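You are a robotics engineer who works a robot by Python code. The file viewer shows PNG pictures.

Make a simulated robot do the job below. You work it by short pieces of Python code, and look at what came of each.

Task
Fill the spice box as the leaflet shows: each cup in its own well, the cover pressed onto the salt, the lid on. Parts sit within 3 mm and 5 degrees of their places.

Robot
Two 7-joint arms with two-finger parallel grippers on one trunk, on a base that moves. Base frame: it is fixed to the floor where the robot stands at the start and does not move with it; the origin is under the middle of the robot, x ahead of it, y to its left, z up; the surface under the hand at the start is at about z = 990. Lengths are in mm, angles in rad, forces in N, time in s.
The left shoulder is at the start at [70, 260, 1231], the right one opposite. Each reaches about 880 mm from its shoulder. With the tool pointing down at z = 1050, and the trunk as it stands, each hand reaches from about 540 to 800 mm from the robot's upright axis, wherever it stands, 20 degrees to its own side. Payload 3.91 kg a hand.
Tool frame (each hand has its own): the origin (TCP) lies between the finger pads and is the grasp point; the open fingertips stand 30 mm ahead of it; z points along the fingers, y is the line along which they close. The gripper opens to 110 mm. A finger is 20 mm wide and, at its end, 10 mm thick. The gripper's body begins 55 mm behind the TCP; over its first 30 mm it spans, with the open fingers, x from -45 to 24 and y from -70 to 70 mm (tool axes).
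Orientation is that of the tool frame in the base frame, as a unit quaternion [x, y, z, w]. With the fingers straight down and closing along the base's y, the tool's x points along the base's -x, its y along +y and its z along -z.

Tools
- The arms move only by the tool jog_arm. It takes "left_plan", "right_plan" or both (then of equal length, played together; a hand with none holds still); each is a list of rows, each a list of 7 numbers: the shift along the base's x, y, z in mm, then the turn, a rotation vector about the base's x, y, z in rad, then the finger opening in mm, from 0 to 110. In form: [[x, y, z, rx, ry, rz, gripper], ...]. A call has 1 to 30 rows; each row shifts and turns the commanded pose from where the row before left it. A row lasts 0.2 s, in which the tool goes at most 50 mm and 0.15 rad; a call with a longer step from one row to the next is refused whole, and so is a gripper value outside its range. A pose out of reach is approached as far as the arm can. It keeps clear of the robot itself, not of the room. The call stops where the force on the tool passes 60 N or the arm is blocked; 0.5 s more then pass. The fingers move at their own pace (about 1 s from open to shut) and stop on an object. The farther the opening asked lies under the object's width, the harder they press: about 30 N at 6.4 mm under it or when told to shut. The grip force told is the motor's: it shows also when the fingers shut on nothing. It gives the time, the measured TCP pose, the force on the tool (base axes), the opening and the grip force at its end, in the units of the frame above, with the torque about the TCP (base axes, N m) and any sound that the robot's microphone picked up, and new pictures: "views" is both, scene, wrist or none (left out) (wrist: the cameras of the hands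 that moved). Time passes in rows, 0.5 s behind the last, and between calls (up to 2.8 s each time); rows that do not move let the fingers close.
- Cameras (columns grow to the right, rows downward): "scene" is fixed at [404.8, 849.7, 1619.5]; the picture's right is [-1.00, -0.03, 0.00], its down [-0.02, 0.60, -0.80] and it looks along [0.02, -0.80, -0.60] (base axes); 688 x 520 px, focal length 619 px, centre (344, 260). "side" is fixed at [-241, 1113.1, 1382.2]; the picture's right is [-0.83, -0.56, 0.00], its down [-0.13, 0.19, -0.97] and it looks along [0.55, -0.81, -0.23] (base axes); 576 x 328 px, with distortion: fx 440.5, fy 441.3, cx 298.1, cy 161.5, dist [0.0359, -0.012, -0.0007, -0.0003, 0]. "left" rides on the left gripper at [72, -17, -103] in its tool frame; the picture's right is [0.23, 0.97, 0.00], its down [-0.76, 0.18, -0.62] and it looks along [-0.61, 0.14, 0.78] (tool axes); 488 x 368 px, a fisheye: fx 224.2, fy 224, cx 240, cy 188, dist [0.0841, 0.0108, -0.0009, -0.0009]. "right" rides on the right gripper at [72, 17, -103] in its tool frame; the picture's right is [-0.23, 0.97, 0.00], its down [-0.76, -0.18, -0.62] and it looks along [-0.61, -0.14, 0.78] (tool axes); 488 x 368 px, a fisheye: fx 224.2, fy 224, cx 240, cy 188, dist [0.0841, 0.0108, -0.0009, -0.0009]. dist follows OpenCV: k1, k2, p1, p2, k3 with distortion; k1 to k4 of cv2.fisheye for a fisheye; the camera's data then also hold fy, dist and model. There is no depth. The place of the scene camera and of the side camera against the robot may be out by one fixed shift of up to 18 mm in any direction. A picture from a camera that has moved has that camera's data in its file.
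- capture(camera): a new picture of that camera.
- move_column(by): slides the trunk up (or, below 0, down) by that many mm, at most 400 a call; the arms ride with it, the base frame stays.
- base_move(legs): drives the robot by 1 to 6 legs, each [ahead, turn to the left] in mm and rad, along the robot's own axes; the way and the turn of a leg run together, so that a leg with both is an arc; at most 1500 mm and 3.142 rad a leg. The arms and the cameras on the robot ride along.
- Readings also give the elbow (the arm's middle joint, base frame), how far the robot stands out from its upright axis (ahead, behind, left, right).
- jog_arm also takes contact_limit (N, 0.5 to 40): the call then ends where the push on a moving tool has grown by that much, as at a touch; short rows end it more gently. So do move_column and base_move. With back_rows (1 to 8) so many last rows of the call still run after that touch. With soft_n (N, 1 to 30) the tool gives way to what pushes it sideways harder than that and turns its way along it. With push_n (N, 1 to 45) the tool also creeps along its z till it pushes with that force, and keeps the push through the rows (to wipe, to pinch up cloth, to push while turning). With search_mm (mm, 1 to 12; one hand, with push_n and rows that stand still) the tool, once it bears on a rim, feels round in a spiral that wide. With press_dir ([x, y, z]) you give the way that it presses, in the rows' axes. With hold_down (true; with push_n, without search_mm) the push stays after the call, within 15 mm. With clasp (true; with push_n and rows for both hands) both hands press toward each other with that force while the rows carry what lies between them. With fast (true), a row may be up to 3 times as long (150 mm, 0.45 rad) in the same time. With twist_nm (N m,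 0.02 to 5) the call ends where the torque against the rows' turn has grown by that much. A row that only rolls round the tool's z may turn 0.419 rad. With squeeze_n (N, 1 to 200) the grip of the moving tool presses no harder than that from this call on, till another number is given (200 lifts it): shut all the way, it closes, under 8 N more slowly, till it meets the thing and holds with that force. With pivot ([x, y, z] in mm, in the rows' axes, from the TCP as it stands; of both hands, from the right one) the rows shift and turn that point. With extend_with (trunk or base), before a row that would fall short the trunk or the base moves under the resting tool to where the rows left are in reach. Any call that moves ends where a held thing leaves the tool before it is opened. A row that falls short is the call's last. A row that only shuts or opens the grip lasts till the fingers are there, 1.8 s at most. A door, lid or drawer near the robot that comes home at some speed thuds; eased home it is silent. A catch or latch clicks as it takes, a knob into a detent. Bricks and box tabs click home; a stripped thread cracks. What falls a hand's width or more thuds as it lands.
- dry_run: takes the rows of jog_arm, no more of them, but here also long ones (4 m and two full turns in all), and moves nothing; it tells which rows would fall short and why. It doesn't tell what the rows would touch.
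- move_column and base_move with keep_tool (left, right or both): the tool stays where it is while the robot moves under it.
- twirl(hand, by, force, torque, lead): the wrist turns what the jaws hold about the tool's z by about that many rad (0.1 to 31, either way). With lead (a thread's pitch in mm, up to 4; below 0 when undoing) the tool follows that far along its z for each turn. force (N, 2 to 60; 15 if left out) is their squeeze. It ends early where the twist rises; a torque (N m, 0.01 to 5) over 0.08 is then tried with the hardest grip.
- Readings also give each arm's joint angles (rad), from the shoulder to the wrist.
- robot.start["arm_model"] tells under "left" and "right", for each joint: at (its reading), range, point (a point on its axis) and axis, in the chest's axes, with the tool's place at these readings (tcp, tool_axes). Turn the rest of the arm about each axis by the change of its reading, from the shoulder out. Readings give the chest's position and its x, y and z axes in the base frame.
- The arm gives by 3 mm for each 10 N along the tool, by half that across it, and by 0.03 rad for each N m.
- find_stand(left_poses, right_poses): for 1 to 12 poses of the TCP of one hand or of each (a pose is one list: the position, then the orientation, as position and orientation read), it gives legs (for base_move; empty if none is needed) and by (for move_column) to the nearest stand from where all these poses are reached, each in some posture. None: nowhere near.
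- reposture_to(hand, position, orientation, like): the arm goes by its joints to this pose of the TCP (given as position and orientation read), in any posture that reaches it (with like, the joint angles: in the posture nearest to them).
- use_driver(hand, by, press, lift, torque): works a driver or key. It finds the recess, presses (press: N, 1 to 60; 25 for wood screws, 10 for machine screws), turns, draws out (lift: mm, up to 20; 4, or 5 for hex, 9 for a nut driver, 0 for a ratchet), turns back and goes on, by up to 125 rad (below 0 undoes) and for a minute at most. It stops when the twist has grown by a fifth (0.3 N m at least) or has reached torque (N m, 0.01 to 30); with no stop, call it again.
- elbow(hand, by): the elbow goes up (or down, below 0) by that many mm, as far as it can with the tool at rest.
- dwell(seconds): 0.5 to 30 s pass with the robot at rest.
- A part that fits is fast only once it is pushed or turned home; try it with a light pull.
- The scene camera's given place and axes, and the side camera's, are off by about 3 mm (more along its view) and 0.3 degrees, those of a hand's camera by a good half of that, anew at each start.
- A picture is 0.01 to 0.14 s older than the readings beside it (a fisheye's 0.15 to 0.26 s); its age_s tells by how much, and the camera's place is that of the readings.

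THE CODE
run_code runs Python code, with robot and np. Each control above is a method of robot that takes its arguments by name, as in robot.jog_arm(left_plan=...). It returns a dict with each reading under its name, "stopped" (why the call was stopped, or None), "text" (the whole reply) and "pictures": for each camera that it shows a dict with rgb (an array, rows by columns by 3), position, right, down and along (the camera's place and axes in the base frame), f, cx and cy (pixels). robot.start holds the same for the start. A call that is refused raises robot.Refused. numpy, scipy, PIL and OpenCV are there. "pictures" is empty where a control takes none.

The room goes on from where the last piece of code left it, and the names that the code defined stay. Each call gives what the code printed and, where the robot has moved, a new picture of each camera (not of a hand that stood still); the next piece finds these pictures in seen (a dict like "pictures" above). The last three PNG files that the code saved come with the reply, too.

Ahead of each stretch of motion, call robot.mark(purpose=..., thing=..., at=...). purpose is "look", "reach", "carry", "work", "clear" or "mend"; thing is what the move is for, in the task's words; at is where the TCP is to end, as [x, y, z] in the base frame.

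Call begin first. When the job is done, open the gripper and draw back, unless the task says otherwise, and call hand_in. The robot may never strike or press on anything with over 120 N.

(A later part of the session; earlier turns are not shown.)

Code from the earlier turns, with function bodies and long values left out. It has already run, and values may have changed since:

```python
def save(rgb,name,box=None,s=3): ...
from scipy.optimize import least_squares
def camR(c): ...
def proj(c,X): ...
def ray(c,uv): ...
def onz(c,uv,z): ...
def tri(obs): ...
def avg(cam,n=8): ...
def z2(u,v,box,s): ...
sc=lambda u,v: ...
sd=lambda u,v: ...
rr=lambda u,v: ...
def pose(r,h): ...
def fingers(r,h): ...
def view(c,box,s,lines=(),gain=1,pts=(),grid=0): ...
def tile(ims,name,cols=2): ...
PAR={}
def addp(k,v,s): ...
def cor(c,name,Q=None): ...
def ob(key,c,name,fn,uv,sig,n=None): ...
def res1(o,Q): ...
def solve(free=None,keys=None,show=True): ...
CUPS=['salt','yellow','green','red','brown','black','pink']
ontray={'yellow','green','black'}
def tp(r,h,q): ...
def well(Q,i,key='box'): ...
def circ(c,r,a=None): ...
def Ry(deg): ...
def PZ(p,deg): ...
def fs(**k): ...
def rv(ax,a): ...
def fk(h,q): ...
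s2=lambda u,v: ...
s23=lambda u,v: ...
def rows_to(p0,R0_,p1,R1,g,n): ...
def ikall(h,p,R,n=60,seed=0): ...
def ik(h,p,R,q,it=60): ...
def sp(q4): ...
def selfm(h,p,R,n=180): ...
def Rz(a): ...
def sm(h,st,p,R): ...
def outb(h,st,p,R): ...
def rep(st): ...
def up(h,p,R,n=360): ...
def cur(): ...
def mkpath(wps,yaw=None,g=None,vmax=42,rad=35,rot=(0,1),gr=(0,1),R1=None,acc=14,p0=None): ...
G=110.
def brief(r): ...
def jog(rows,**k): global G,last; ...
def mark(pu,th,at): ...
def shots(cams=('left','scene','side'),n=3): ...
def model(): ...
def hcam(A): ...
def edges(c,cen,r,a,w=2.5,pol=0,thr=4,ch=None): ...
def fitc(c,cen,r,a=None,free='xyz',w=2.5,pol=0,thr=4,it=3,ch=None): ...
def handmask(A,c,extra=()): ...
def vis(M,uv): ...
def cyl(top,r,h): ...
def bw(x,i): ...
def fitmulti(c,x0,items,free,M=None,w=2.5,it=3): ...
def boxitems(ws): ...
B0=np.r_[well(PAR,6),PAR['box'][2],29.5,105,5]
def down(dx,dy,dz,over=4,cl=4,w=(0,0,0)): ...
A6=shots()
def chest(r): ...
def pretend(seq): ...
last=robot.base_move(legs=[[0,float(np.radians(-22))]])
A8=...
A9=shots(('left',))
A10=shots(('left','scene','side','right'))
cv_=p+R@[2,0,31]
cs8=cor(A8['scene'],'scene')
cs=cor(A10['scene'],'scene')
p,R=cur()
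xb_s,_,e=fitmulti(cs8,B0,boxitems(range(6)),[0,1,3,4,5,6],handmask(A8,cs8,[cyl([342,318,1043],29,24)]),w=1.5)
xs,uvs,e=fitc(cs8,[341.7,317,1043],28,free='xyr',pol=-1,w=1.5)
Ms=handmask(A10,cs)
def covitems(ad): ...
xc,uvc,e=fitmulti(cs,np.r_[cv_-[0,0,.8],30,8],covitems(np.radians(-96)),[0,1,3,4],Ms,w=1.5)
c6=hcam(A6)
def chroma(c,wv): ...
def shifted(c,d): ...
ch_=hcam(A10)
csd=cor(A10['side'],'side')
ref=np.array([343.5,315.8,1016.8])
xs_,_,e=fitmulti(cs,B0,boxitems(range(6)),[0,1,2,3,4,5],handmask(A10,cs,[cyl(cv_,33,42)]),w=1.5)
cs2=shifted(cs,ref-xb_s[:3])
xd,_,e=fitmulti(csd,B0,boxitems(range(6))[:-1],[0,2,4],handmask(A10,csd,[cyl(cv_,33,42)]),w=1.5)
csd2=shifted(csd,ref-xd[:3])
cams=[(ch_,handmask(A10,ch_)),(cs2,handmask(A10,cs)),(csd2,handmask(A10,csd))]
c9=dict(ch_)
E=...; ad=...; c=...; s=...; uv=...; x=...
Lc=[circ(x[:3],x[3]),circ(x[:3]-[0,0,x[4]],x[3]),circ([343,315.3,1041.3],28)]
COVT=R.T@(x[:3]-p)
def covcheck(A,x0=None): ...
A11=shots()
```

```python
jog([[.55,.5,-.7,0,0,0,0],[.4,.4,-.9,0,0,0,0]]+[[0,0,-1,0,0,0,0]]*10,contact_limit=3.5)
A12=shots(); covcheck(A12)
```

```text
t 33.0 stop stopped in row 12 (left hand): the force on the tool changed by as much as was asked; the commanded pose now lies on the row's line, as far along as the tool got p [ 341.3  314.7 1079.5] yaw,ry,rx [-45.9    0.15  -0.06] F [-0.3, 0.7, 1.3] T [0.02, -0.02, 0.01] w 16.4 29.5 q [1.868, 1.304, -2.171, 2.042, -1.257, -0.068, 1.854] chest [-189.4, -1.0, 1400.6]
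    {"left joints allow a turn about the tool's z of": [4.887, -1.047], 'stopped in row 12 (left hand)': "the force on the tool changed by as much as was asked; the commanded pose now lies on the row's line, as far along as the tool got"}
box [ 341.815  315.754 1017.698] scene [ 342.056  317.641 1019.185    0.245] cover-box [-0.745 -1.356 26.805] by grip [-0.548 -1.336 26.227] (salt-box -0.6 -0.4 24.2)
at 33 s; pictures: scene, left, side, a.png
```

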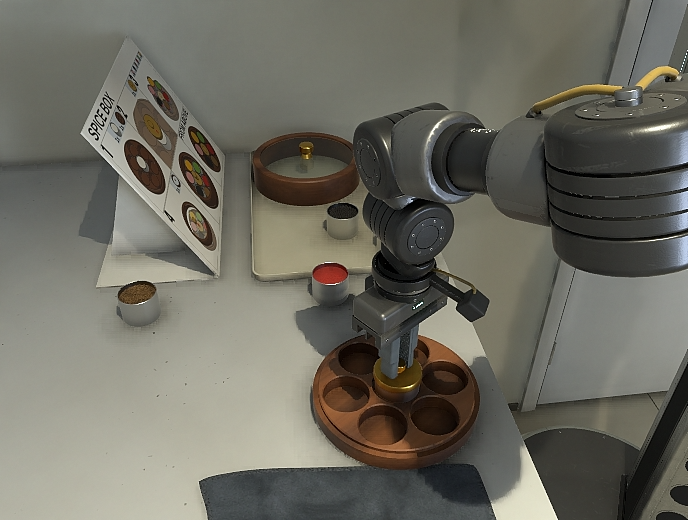

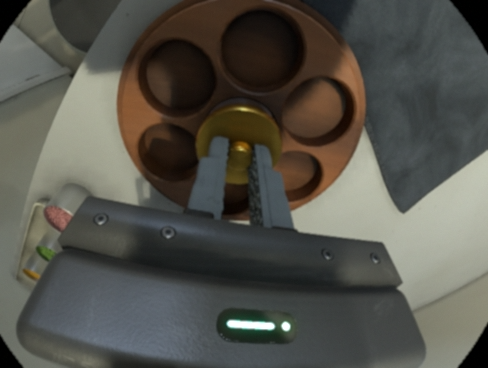

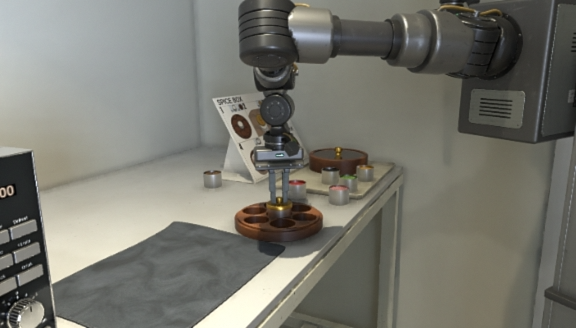

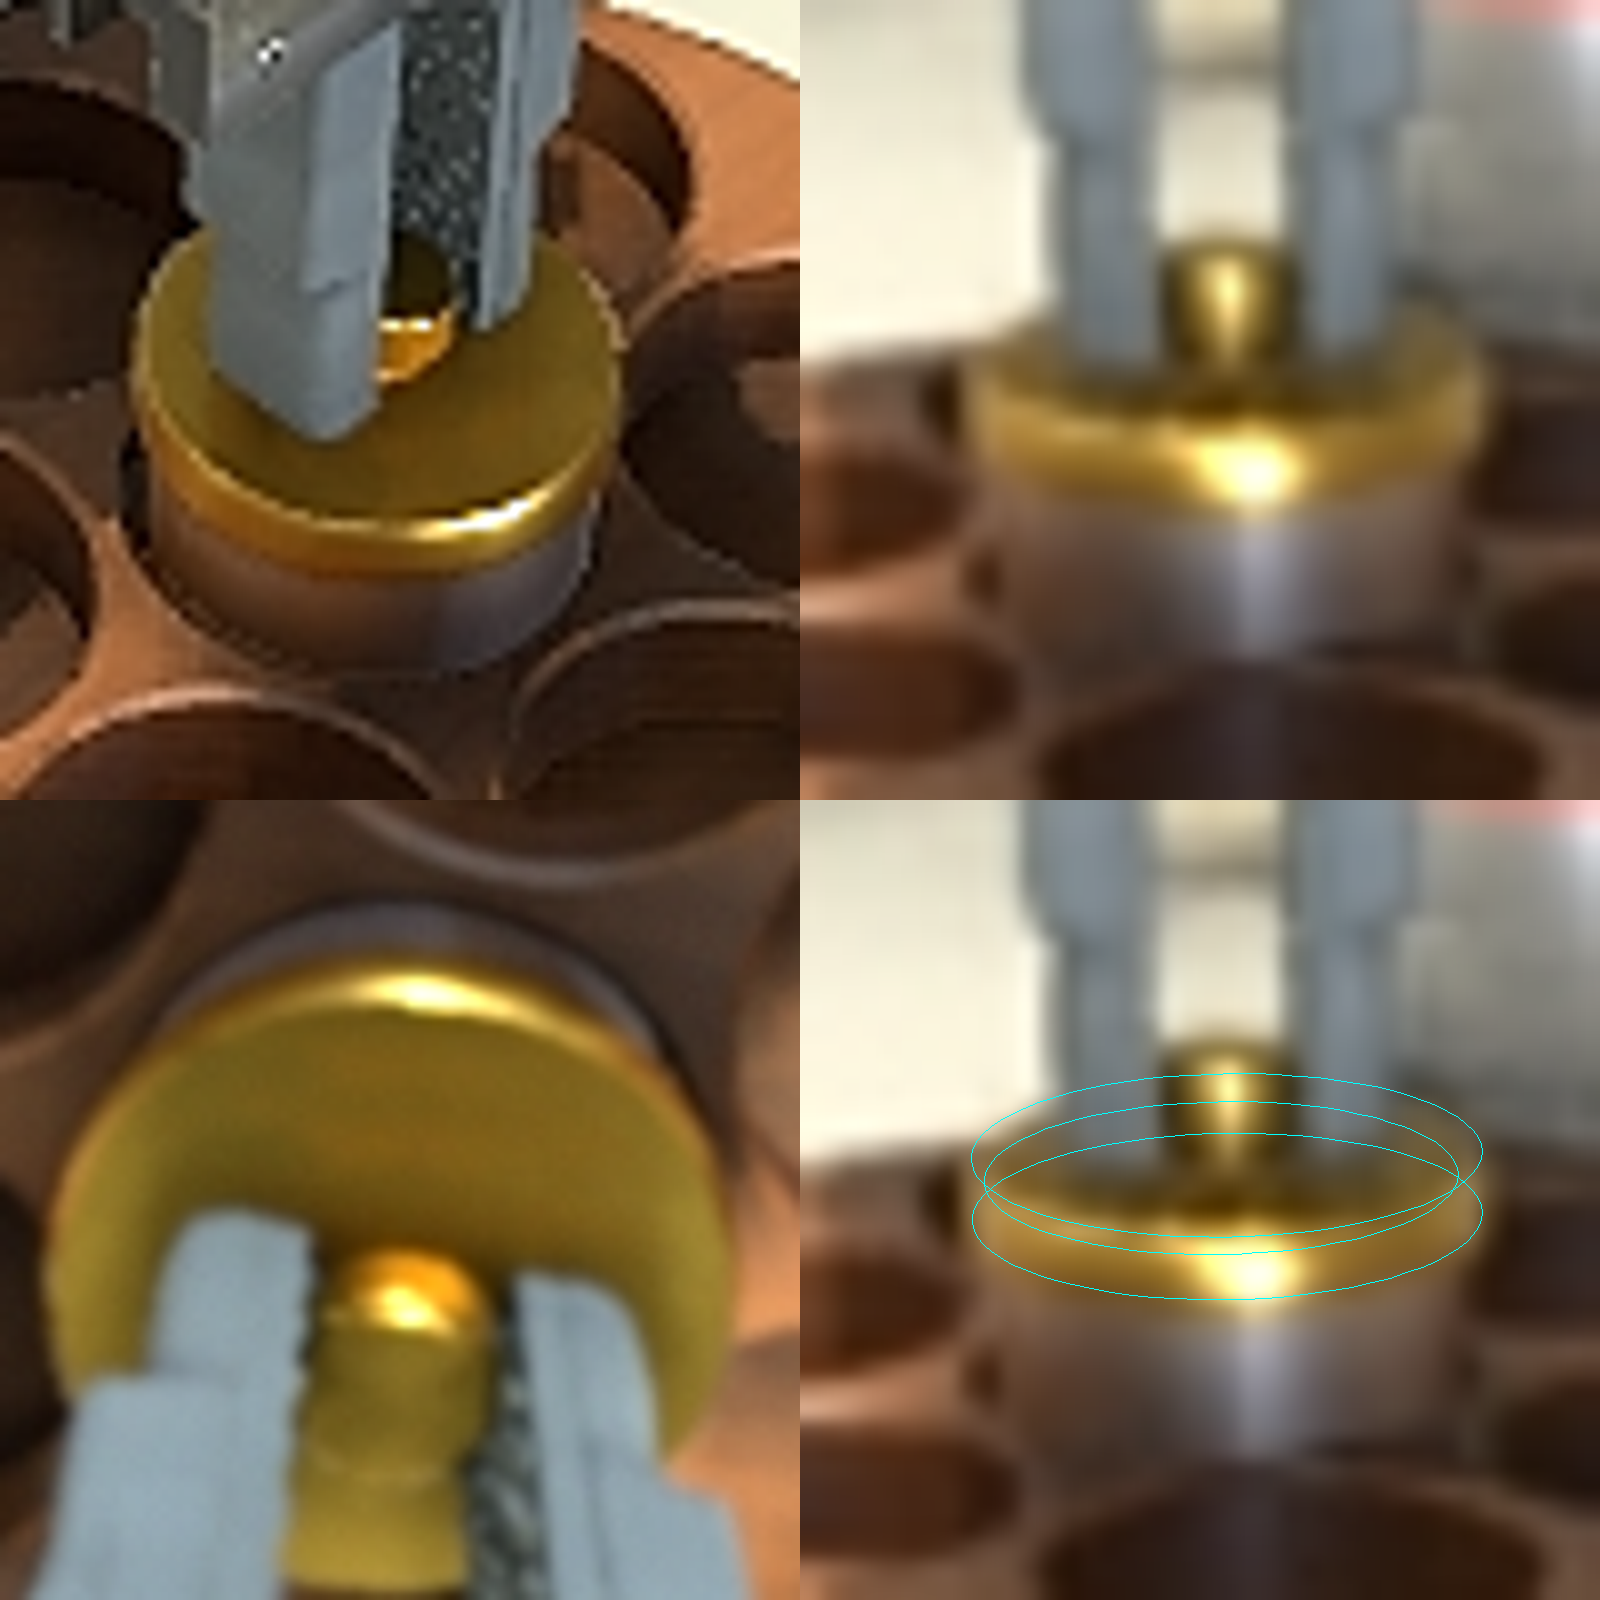

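```python
p,R=cur(); mark('work','cover',p-[0,0,2])
r=jog([[0,0,0,0,0,0,0]]*7,push_n=28); print(r['text'][-500:])
A13=shots(); covcheck(A13)
```

```text
t 34.6 stop None p [ 341.6  316.  1076. ] yaw,ry,rx [-45.9   -0.13   0.32] F [0.8, 3.4, 26.7] T [0.27, 0.03, 0.01] w 16.4 29.8 q [1.852, 1.299, -2.168, 2.033, -1.248, -0.08, 1.852] chest [-192.0, -1.5, 1401.5]
    {'left_mean force': [0.73, 3.93, 21.46], 'right_mean force': [0.25, -0.01, -0.08], "left joints allow a turn about the tool's z of": [4.887, -1.047], 'heard': 'snap'}
2, 0.01]
right_gripper_width: 109.9
right_grip_force: 0.0
right_joint angles: [2.873, 0.089, -2.368, 2.086, -0.4, 0.881, -2.71]
right_elbow: [-111.6, -323.7, 1761.0]
left joints allow a turn about the tool's z of: [4.887, -1.047]
trunk travel left (down, up): [-911.0, 29.0]
robot x, y, heading: [-188.5, -3.5, -0.392]
stands out: [435.0, 284.0, 692.0, 353.0]
chest position: [-192.0, -1.5, 1401.5]
chest axes: [[0.9274, -0.3741, 0.002], [0.3741, 0.9274, 0.0015], [-0.0024, -0.0006, 1.0]]
heard: snap
box [ 342.352  317.254 1015.852] scene [ 341.972  317.66  1019.185    0.245] cover-box [-0.794 -1.324 25.345] by grip [-0.608 -1.302 24.572] (salt-box -0.6 -0.4 24.2)
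at 35 s; pictures: scene, right, side, a.png
```

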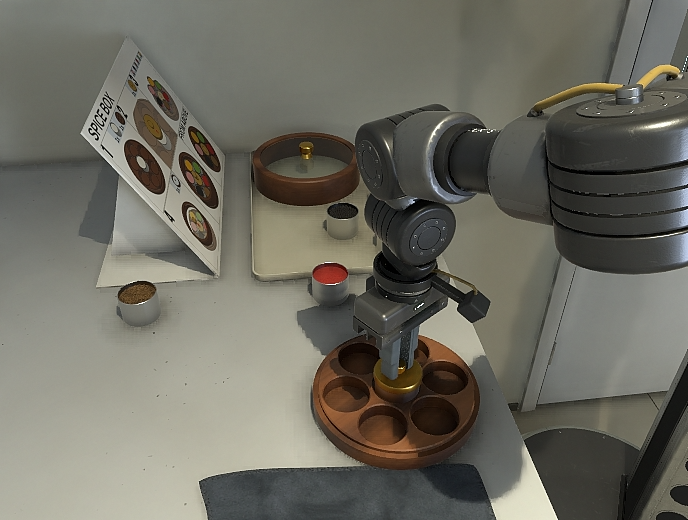

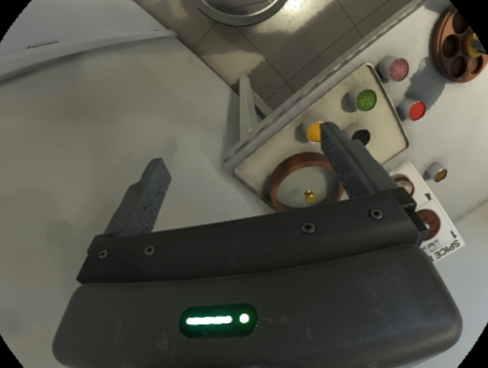

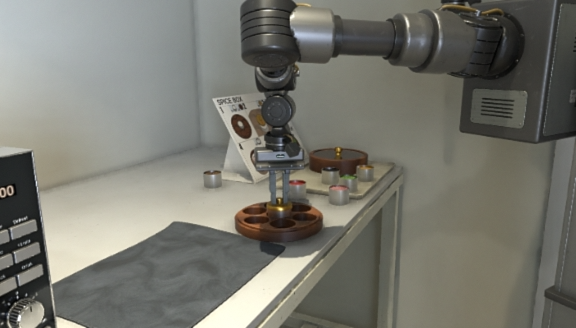

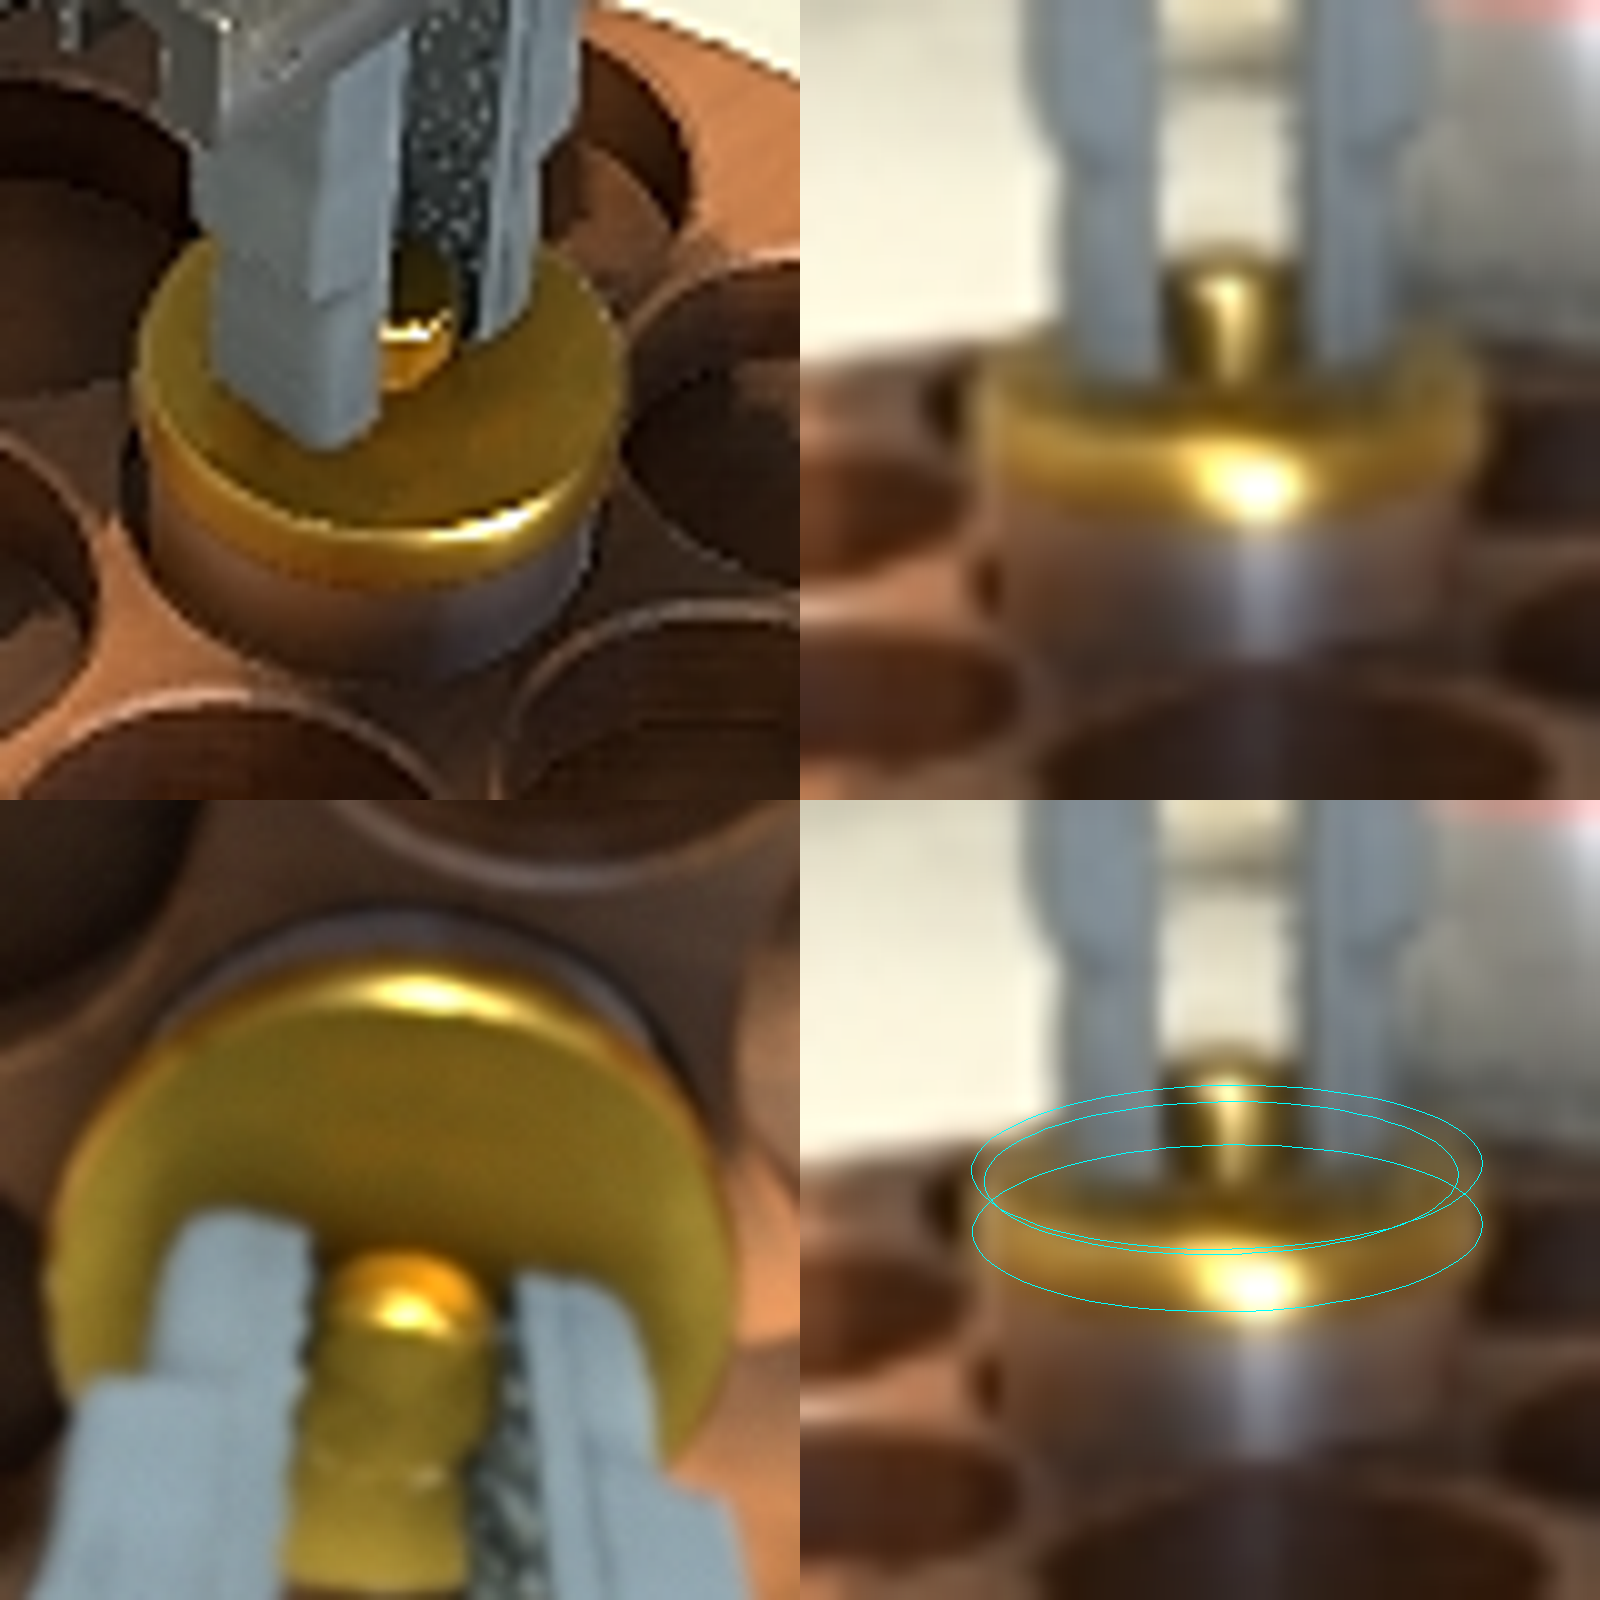

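```python
jog([[0,0,3,0,0,0,0],[0,0,4,0,0,0,0],[0,0,3,0,0,0,0]])
A14=shots(); covcheck(A14)
```

```text
t 35.6 stop None p [ 342.   316.4 1076.2] yaw,ry,rx [-46.05   0.26  -0.02] F [0.0, -1.1, 3.6] T [-0.01, -0.03, -0.03] w 16.4 30.2 q [1.855, 1.307, -2.161, 2.042, -1.255, -0.072, 1.85] chest [-188.2, -0.7, 1400.3]
    {"left joints allow a turn about the tool's z of": [4.887, -1.047]}
box [ 342.227  317.321 1015.775] scene [ 341.899  317.817 1019.185    0.246] cover-box [-0.5   -1.133 25.63 ] by grip [-0.325 -1.176 24.85 ] (salt-box -0.6 -0.4 24.2)
at 36 s; pictures: scene, right, side, a.png
```

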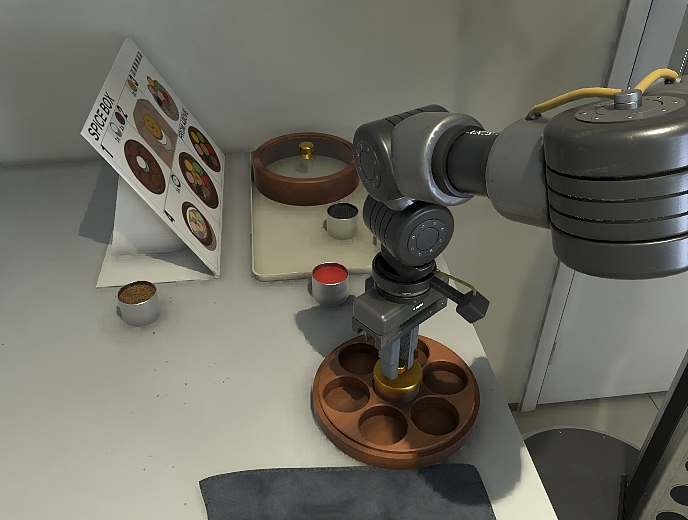

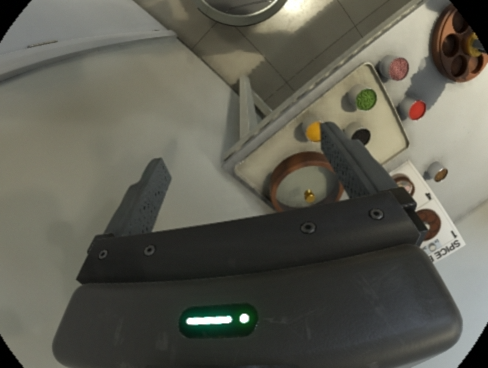

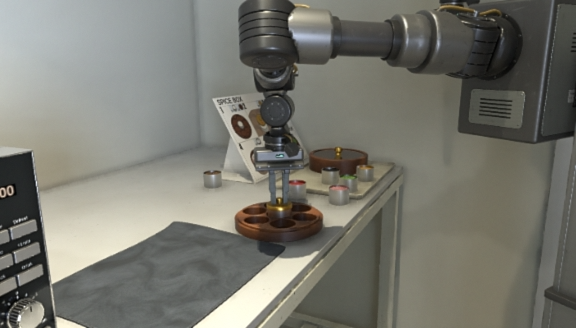

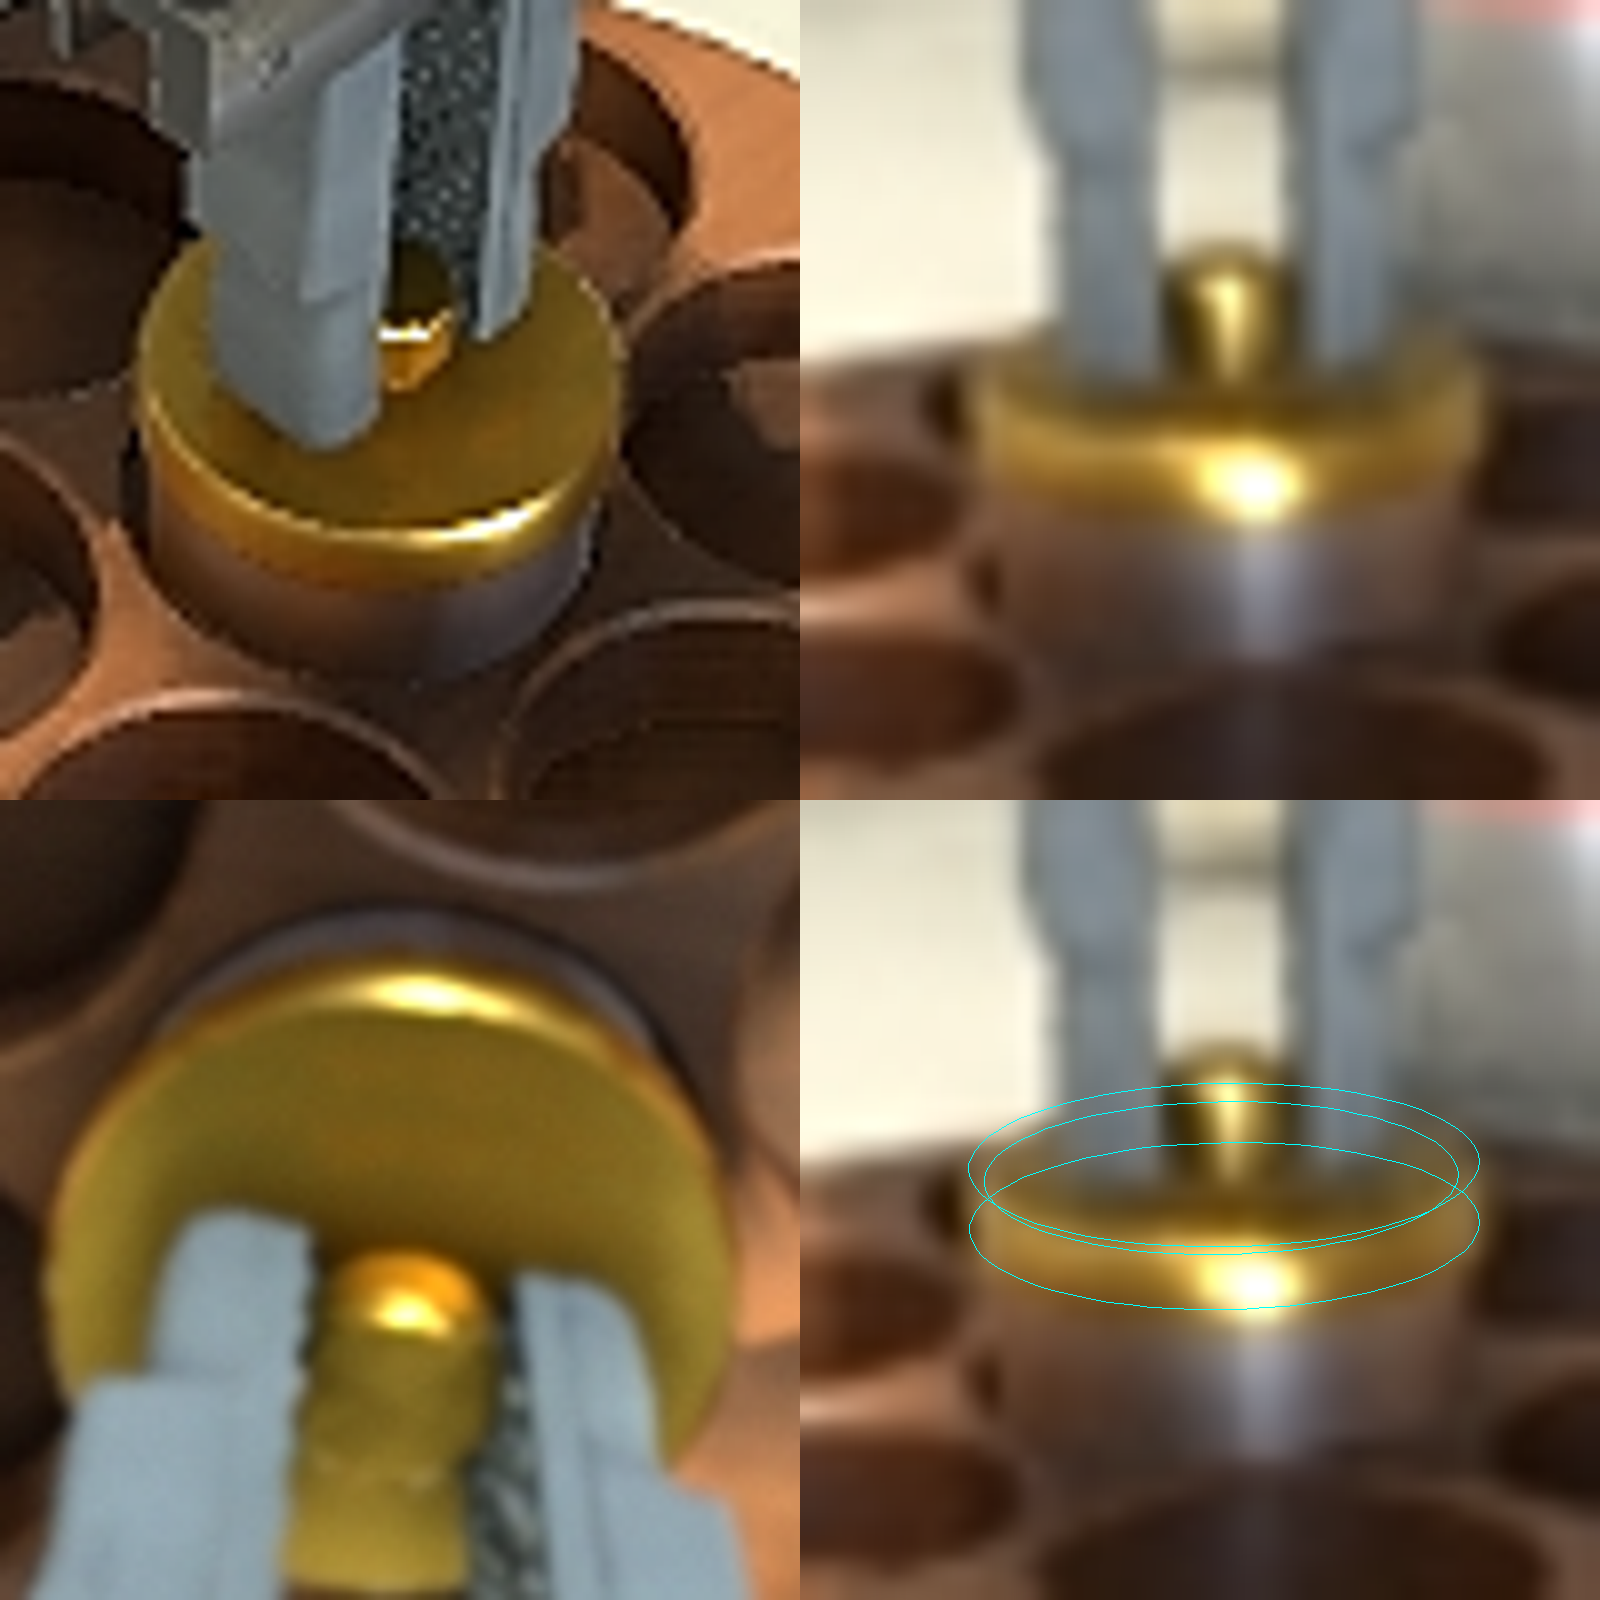

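```python
jog([[0,0,3,0,0,0,0],[0,0,5,0,0,0,0],[0,0,3.5,0,0,0,0],[0,0,0,0,0,0,0],[0,0,0,0,0,0,0]])
A14=shots(); covcheck(A14)
```

```text
t 36.9 stop None p [ 343.8  315.6 1087.1] yaw,ry,rx [-46.05   0.26  -0.02] F [-1.0, 0.3, -1.2] T [0.02, 0.01, -0.02] w 16.4 29.9 q [1.874, 1.311, -2.147, 2.051, -1.286, -0.056, 1.861] chest [-188.1, -0.2, 1400.5]
    {'left_mean force': [-0.04, 0.05, -0.93], 'right_mean force': [-0.08, -0.03, -0.29], "left joints allow a turn about the tool's z of": [4.887, -1.047]}
box [ 343.318  316.676 1017.568] scene [ 341.602  317.374 1019.185    0.247] cover-box [ 0.074 -1.33  34.363] by grip [ 0.384 -1.331 33.956] (salt-box -0.6 -0.4 24.2)
at 37 s; pictures: scene, left, side, a.png
```

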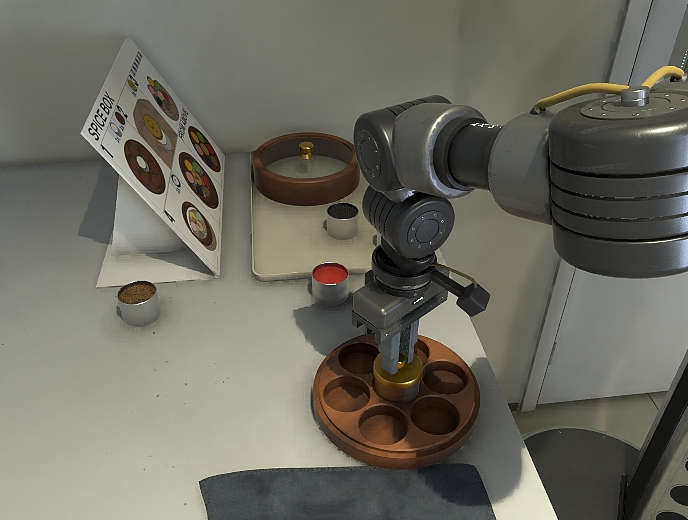

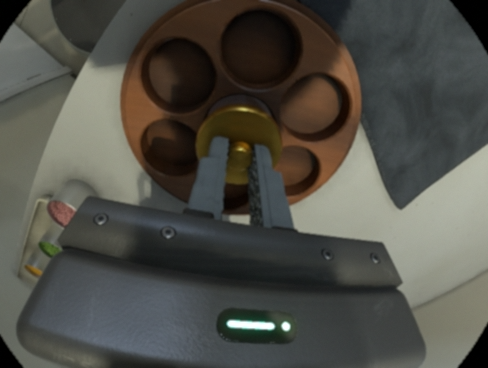

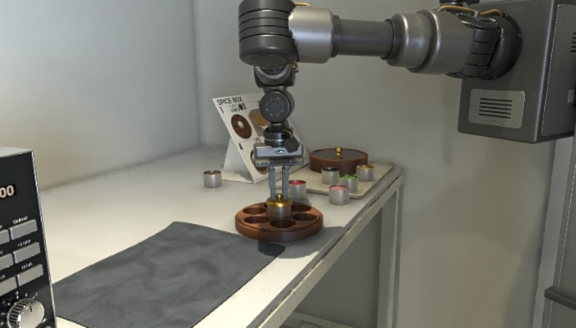

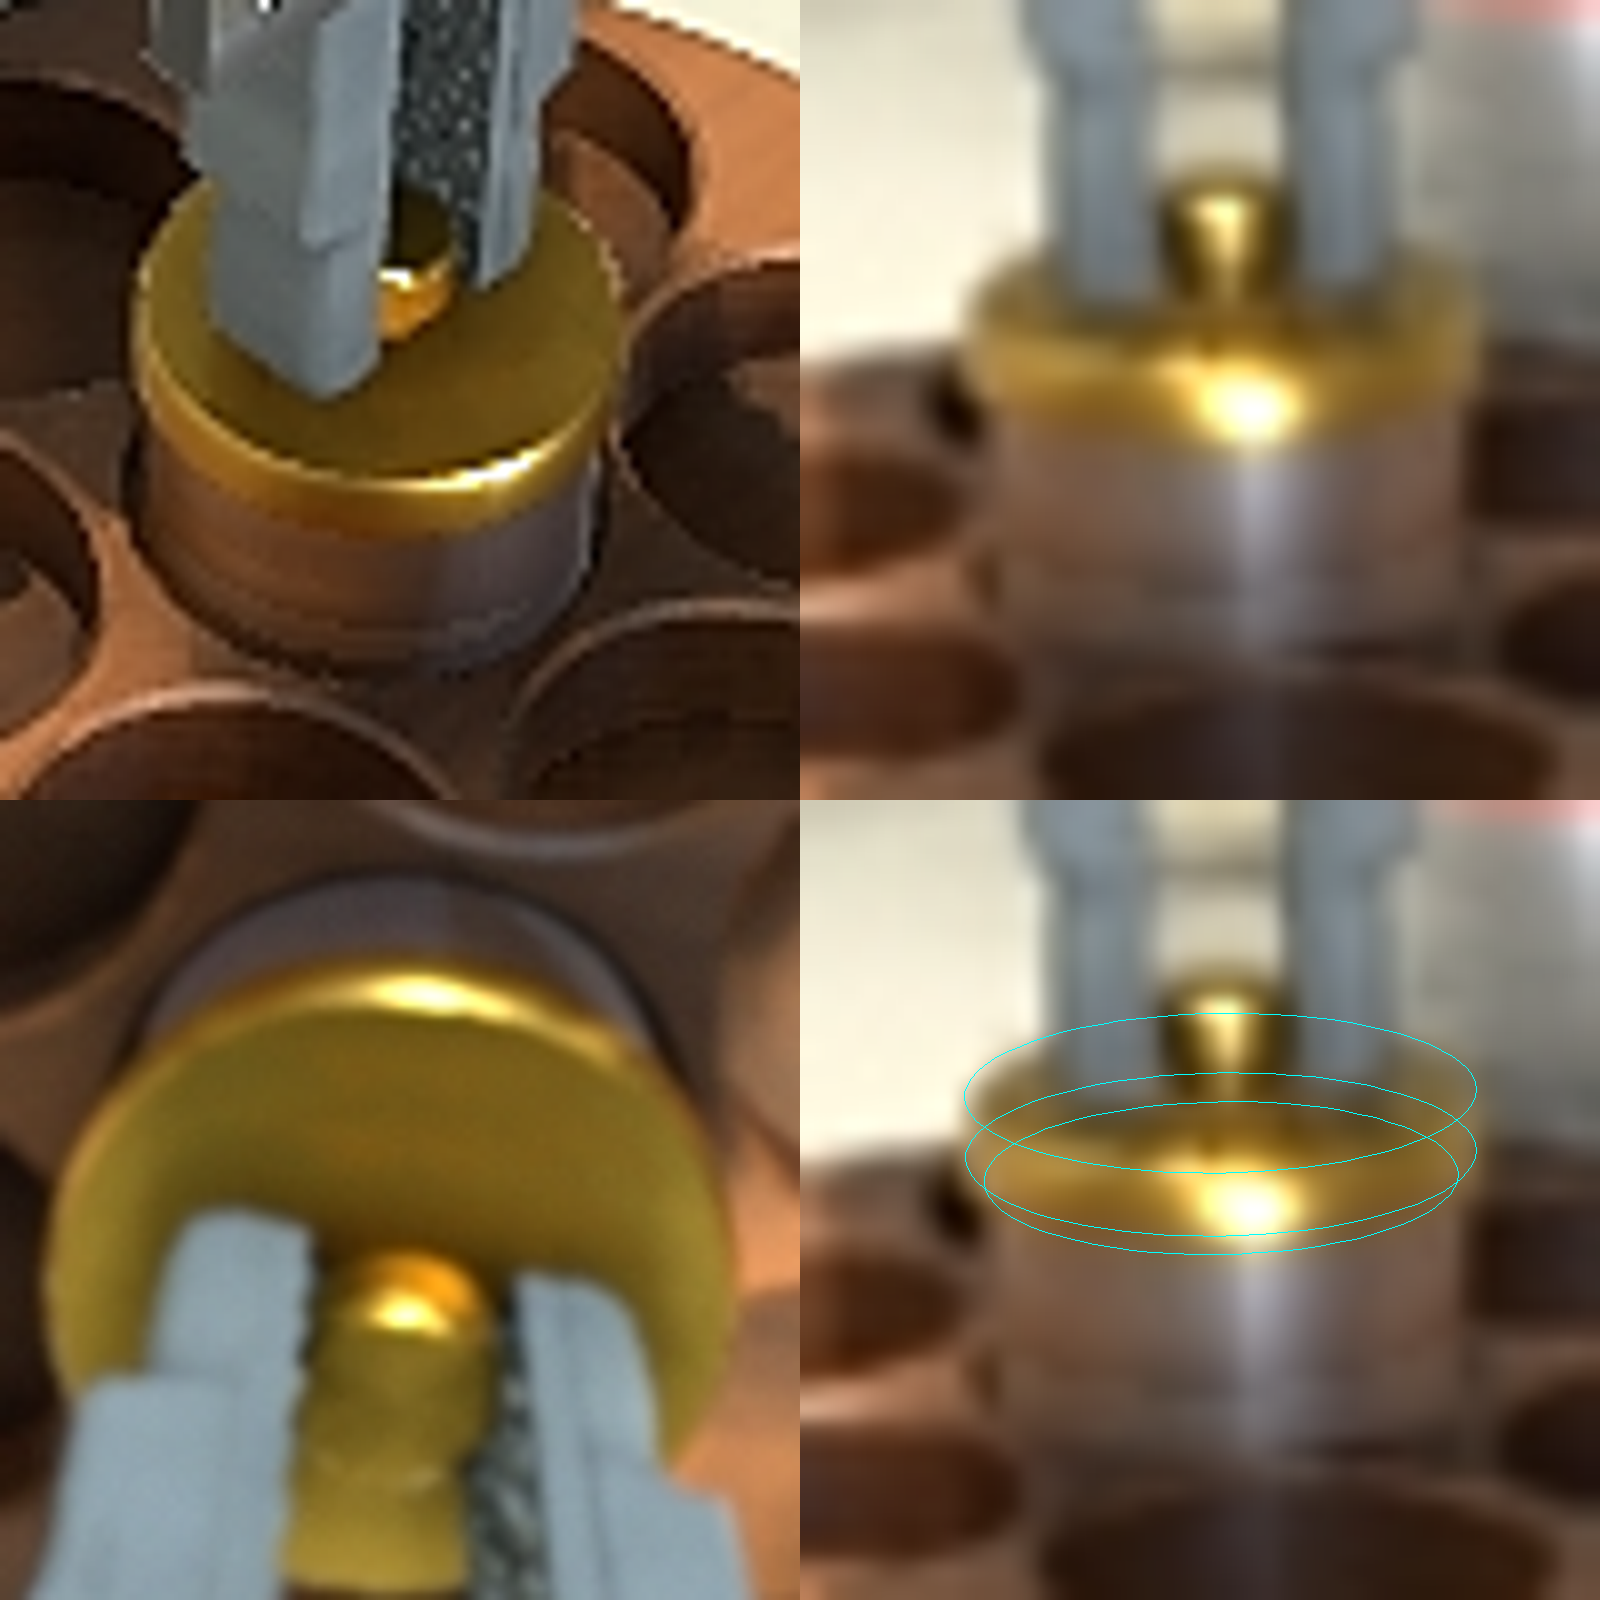

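```python
jog([[0,.3,-3,0,0,0,0],[0,.2,-3,0,0,0,0]]+[[0,0,-1.2,0,0,0,0]]*6,contact_limit=4)
p,R=cur()
if p[2]<1079:
    mark('clear','cover',p+[0,0,25]); jog([[0,0,0,0,0,0,28]])
    POS={k:np.r_[PAR[k]+[.8,-.2],1049 if k in ontray else 1044.5] for k in CUPS}
    t=POS['yellow']; mark('reach','yellow cup',t)
    rows=mkpath([np.r_[p[:2],1112],np.r_[t[:2],1100],t],-46,76,rad=25,gr=(0,.5)); print(robot.dry_run(left_plan=rows)['text'])
    jog(rows)
    A15=shots(); p,R=cur()
    view(hcam(A15),(165,95,315,225),7,[circ(p-[0,0,14],28)],1.3).save('a.png')
```

```text
t 39.0 stop stopped in row 8 (left hand): the force on the tool changed by as much as was asked; the commanded pose now lies on the row's line, as far along as the tool got p [ 342.8  315.2 1078. ] yaw,ry,rx [-46.05   0.11   0.04] F [-0.7, 0.5, 0.4] T [-0.01, -0.01, 0.0] w 16.4 30.2 q [1.847, 1.307, -2.15, 2.04, -1.26, -0.073, 1.852] chest [-188.4, -0.4, 1400.5]
    {"left joints allow a turn about the tool's z of": [4.887, -1.047], 'stopped in row 8 (left hand)': "the force on the tool changed by as much as was asked; the commanded pose now lies on the row's line, as far along as the tool got"}
t 39.5 stop None p [ 344.3  315.1 1078.2] yaw,ry,rx [-46.05   0.11   0.04] F [0.4, -0.6, 0.2] T [0.03, -0.02, 0.0] w 28.4 0.0 q [1.845, 1.306, -2.15, 2.04, -1.26, -0.075, 1.855] chest [-188.4, -0.5, 1400.5]
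    {'left_mean force': [-0.15, 0.32, 0.51], 'right_mean force': [0.03, -0.1, 0.39], "left joints allow a turn about the tool's z of": [4.887, -1.047]}
every row is in reach
t 43.2 stop None p [ 340.5 -153.9 1049.5] yaw,ry,rx [-45.8    0.04  -0.11] F [0.3, -0.4, -0.1] T [-0.05, -0.04, -0.05] w 76.2 0.1 q [1.602, 0.054, -1.977, 1.368, -1.175, 0.11, 2.485] chest [-188.7, -0.9, 1400.7]
    {"left joints allow a turn about the tool's z of": [5.76, -0.524]}
at 43 s; pictures: scene, left, side, a.png
```

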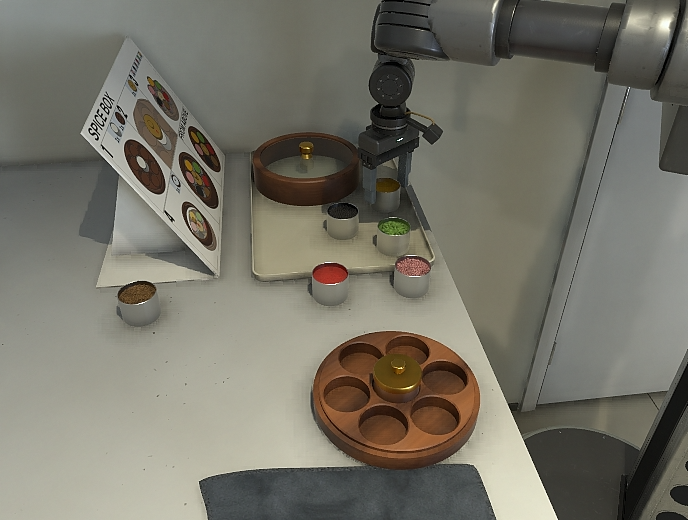

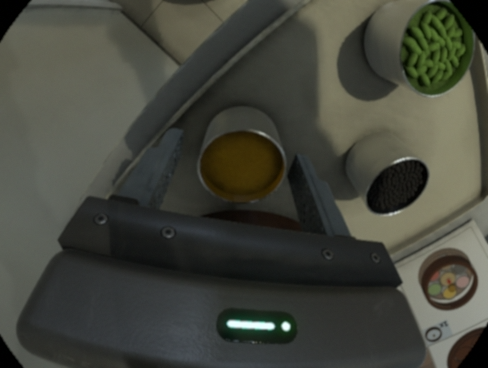

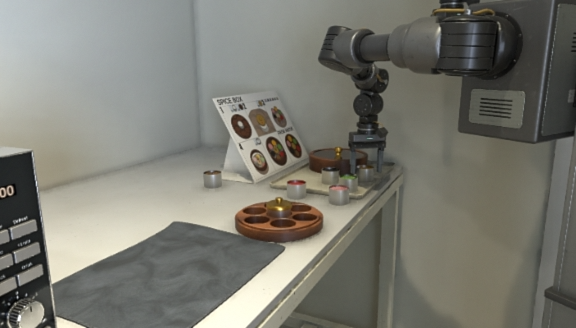

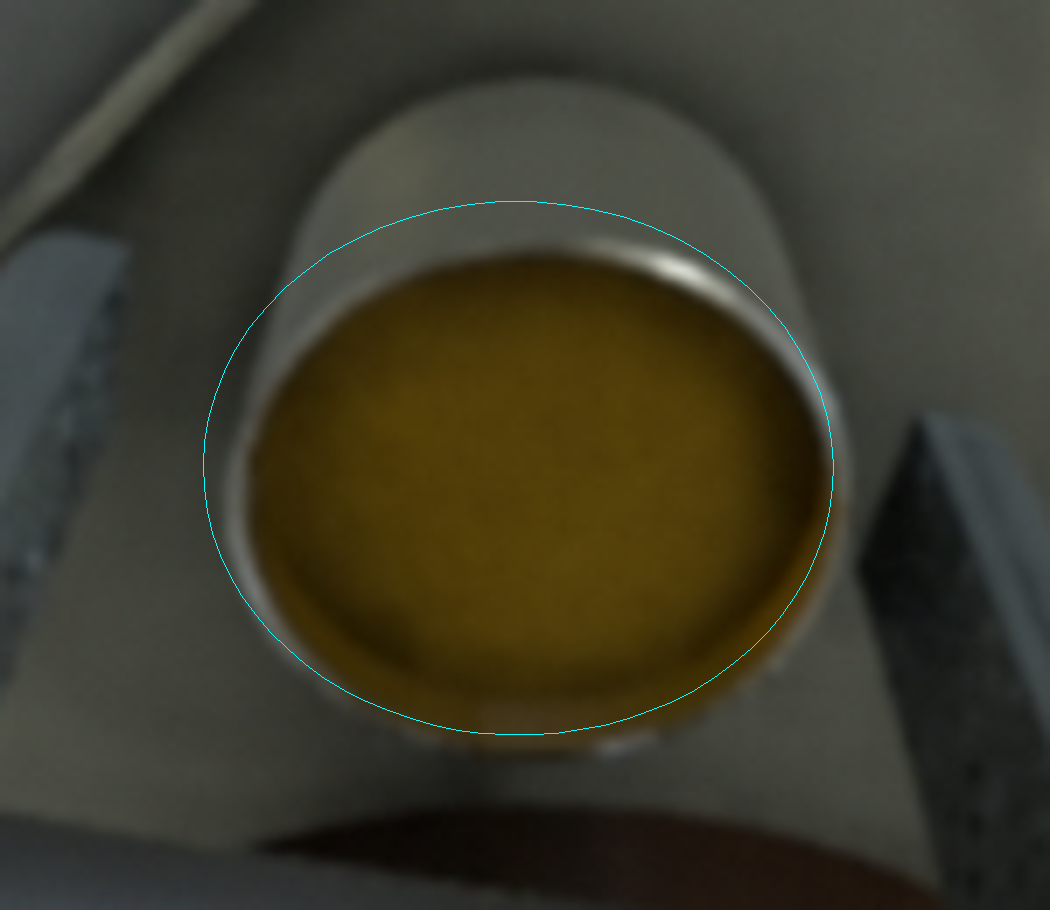

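```python
def cupfit(A,q0=(0,0,14),free='xyr',w=4,show=True):
    p,R=pose(A['r'],'left'); c=hcam(A); x=np.r_[p+R@np.array(q0,float),26.5]
    cc=dict(c); cc['rgb']=np.repeat(np.asarray(c['rgb']).min(-1)[...,None],3,-1)
    x,uv,e=fitc(cc,x[:3],x[3],free='xy',w=8,pol=1,thr=1.5,it=2)
    x,uv,e=fitc(cc,x[:3],x[3],free=free,w=2.5,pol=1,thr=1.5)
    q=R.T@(x[:3]-p)
    if show: print('cup in tool',q,'r',round(x[3],2),e,len(uv))
    return q,uv
q,uv=cupfit(A15,(-3,2,14.5))
def comp(t):
    p,_=cur(); t=np.array(t,float); return t+[-.006*(t[1]-p[1]),0,0]
def grab(q,want=0):
    p,R=cur(); d=R@[q[0]-want,q[1],0]
    jog([[float(d[0]),float(d[1]),0,0,0,0,66],[0,0,0,0,0,0,0]],squeeze_n=20)
    A=shots(('left',)); return cupfit(A,(want,0,q[2]))[0]
XB=np.array([343.0,316.4,1017.0,.246,29.2,105,5])
def carry(name,i,yaw,q,zc=1118,zh=1083):
    p,R=cur(); t=np.r_[bw(XB,i)[:2],zh]-Ry(yaw)@[q[0],q[1],0]; mark('carry',name+' cup',np.r_[t[:2],1056]); t=comp(t)
    rows=mkpath([np.r_[p[:2],zc],np.r_[t[:2],zc],t],yaw,rad=22,rot=(.1,.9)); dr=robot.dry_run(left_plan=rows+[[0,0,-28,0,0,0,G]])['text']; print(dr)
    if 'every row' in dr: jog(rows)
FILLED=[6]
def hover(i,q):
    A=shots(); p,R=cur(); c=hcam(A); q,uv=cupfit(A,q); cc=p+R@q
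    ex=[cyl(cc,29,43)]+[cyl(bw(XB,j)+[0,0,27],31,27) for j in FILLED]+[cyl(XB[:3]+[0,0,41],10,14)]
    ws=[j for j in range(6) if j not in FILLED]
    xb,uvb,e=fitmulti(c,XB,boxitems(ws),[0,1,2,3],handmask(A,c,ex),w=3); print('box hand',xb[:4],e,len(uvb),'-> move',bw(xb,i)[:2]-cc[:2],'rim over box',cc[2]-xb[2])
    cs=shifted(cor(A['scene'],'scene'),XB[:3]-[341.9,317.6,1019.185]); csd=shifted(cor(A['side'],'side'),XB[:3]-xd[:3])
    xs_,uvs,e=fitmulti(cs,np.r_[XB[:4],xb_s[4:]],boxitems(ws),[0,1,3],handmask(A,cs,ex),w=1.5); print('box scene',xs_[:4],e)
    Lw=[circ(bw(xb,i),29.2),circ(cc,28),circ(cc-[0,0,41],27.5)]; d=xs_[:3]-xb[:3]; L2=[l+d for l in Lw]
    u=proj(cs,cc-[0,0,25]).astype(int); v=proj(csd,cc-[0,0,25]).astype(int)
    view(c,(80,0,400,240),4,Lw,1.6,pts=np.r_[uvb,uv]).save('a.png')
    tile([view(cs,(u[0]-45,u[1]-45,u[0]+45,u[1]+45),8,L2,1.4),view(csd,(v[0]-22,v[1]-22,v[0]+23,v[1]+23),16,L2,1.4)],'b.png')
    return A,q,xb
q=grab(q)
if 52<last['left_gripper_width']<58:
    carry('yellow',0,-22,q); A16,q,xb=hover(0,q)
```

```text
cup in tool [-2.72   2.655 14.499] r 26.58 0.1 88
t 44.5 stop None p [ 344.8 -155.3 1050.2] yaw,ry,rx [-45.9   -0.06  -0.15] F [-0.3, -0.4, 0.3] T [0.03, -0.03, 0.01] w 55.3 18.3 q [1.602, 0.054, -1.981, 1.351, -1.175, 0.117, 2.47] chest [-188.6, -0.9, 1400.6]
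    {"left joints allow a turn about the tool's z of": [5.76, -0.524]}
cup in tool [ 0.158 -0.012 14.498] r 26.69 0.19 90
every row is in reach
t 48.4 stop None p [ 403.3  332.2 1085. ] yaw,ry,rx [-22.26   0.25  -0.07] F [-0.2, 0.2, -1.8] T [0.0, -0.01, 0.0] w 55.0 17.7 q [1.822, 1.243, -2.115, 1.777, -1.258, 0.019, 2.084] chest [-187.1, 0.6, 1401.8]
    {"left joints allow a turn about the tool's z of": [5.061, -0.873]}
cup in tool [-0.467  0.4   14.495] r 27.01 0.3 90
box hand [ 342.564  316.223 1018.238    0.249] 0.21 261 -> move [ 0.768 -0.377] rim over box 52.264409693640005
box scene [ 342.602  316.114 1017.       0.244] 0.2
at 48 s; pictures: scene, left, side, a.png, b.png
```

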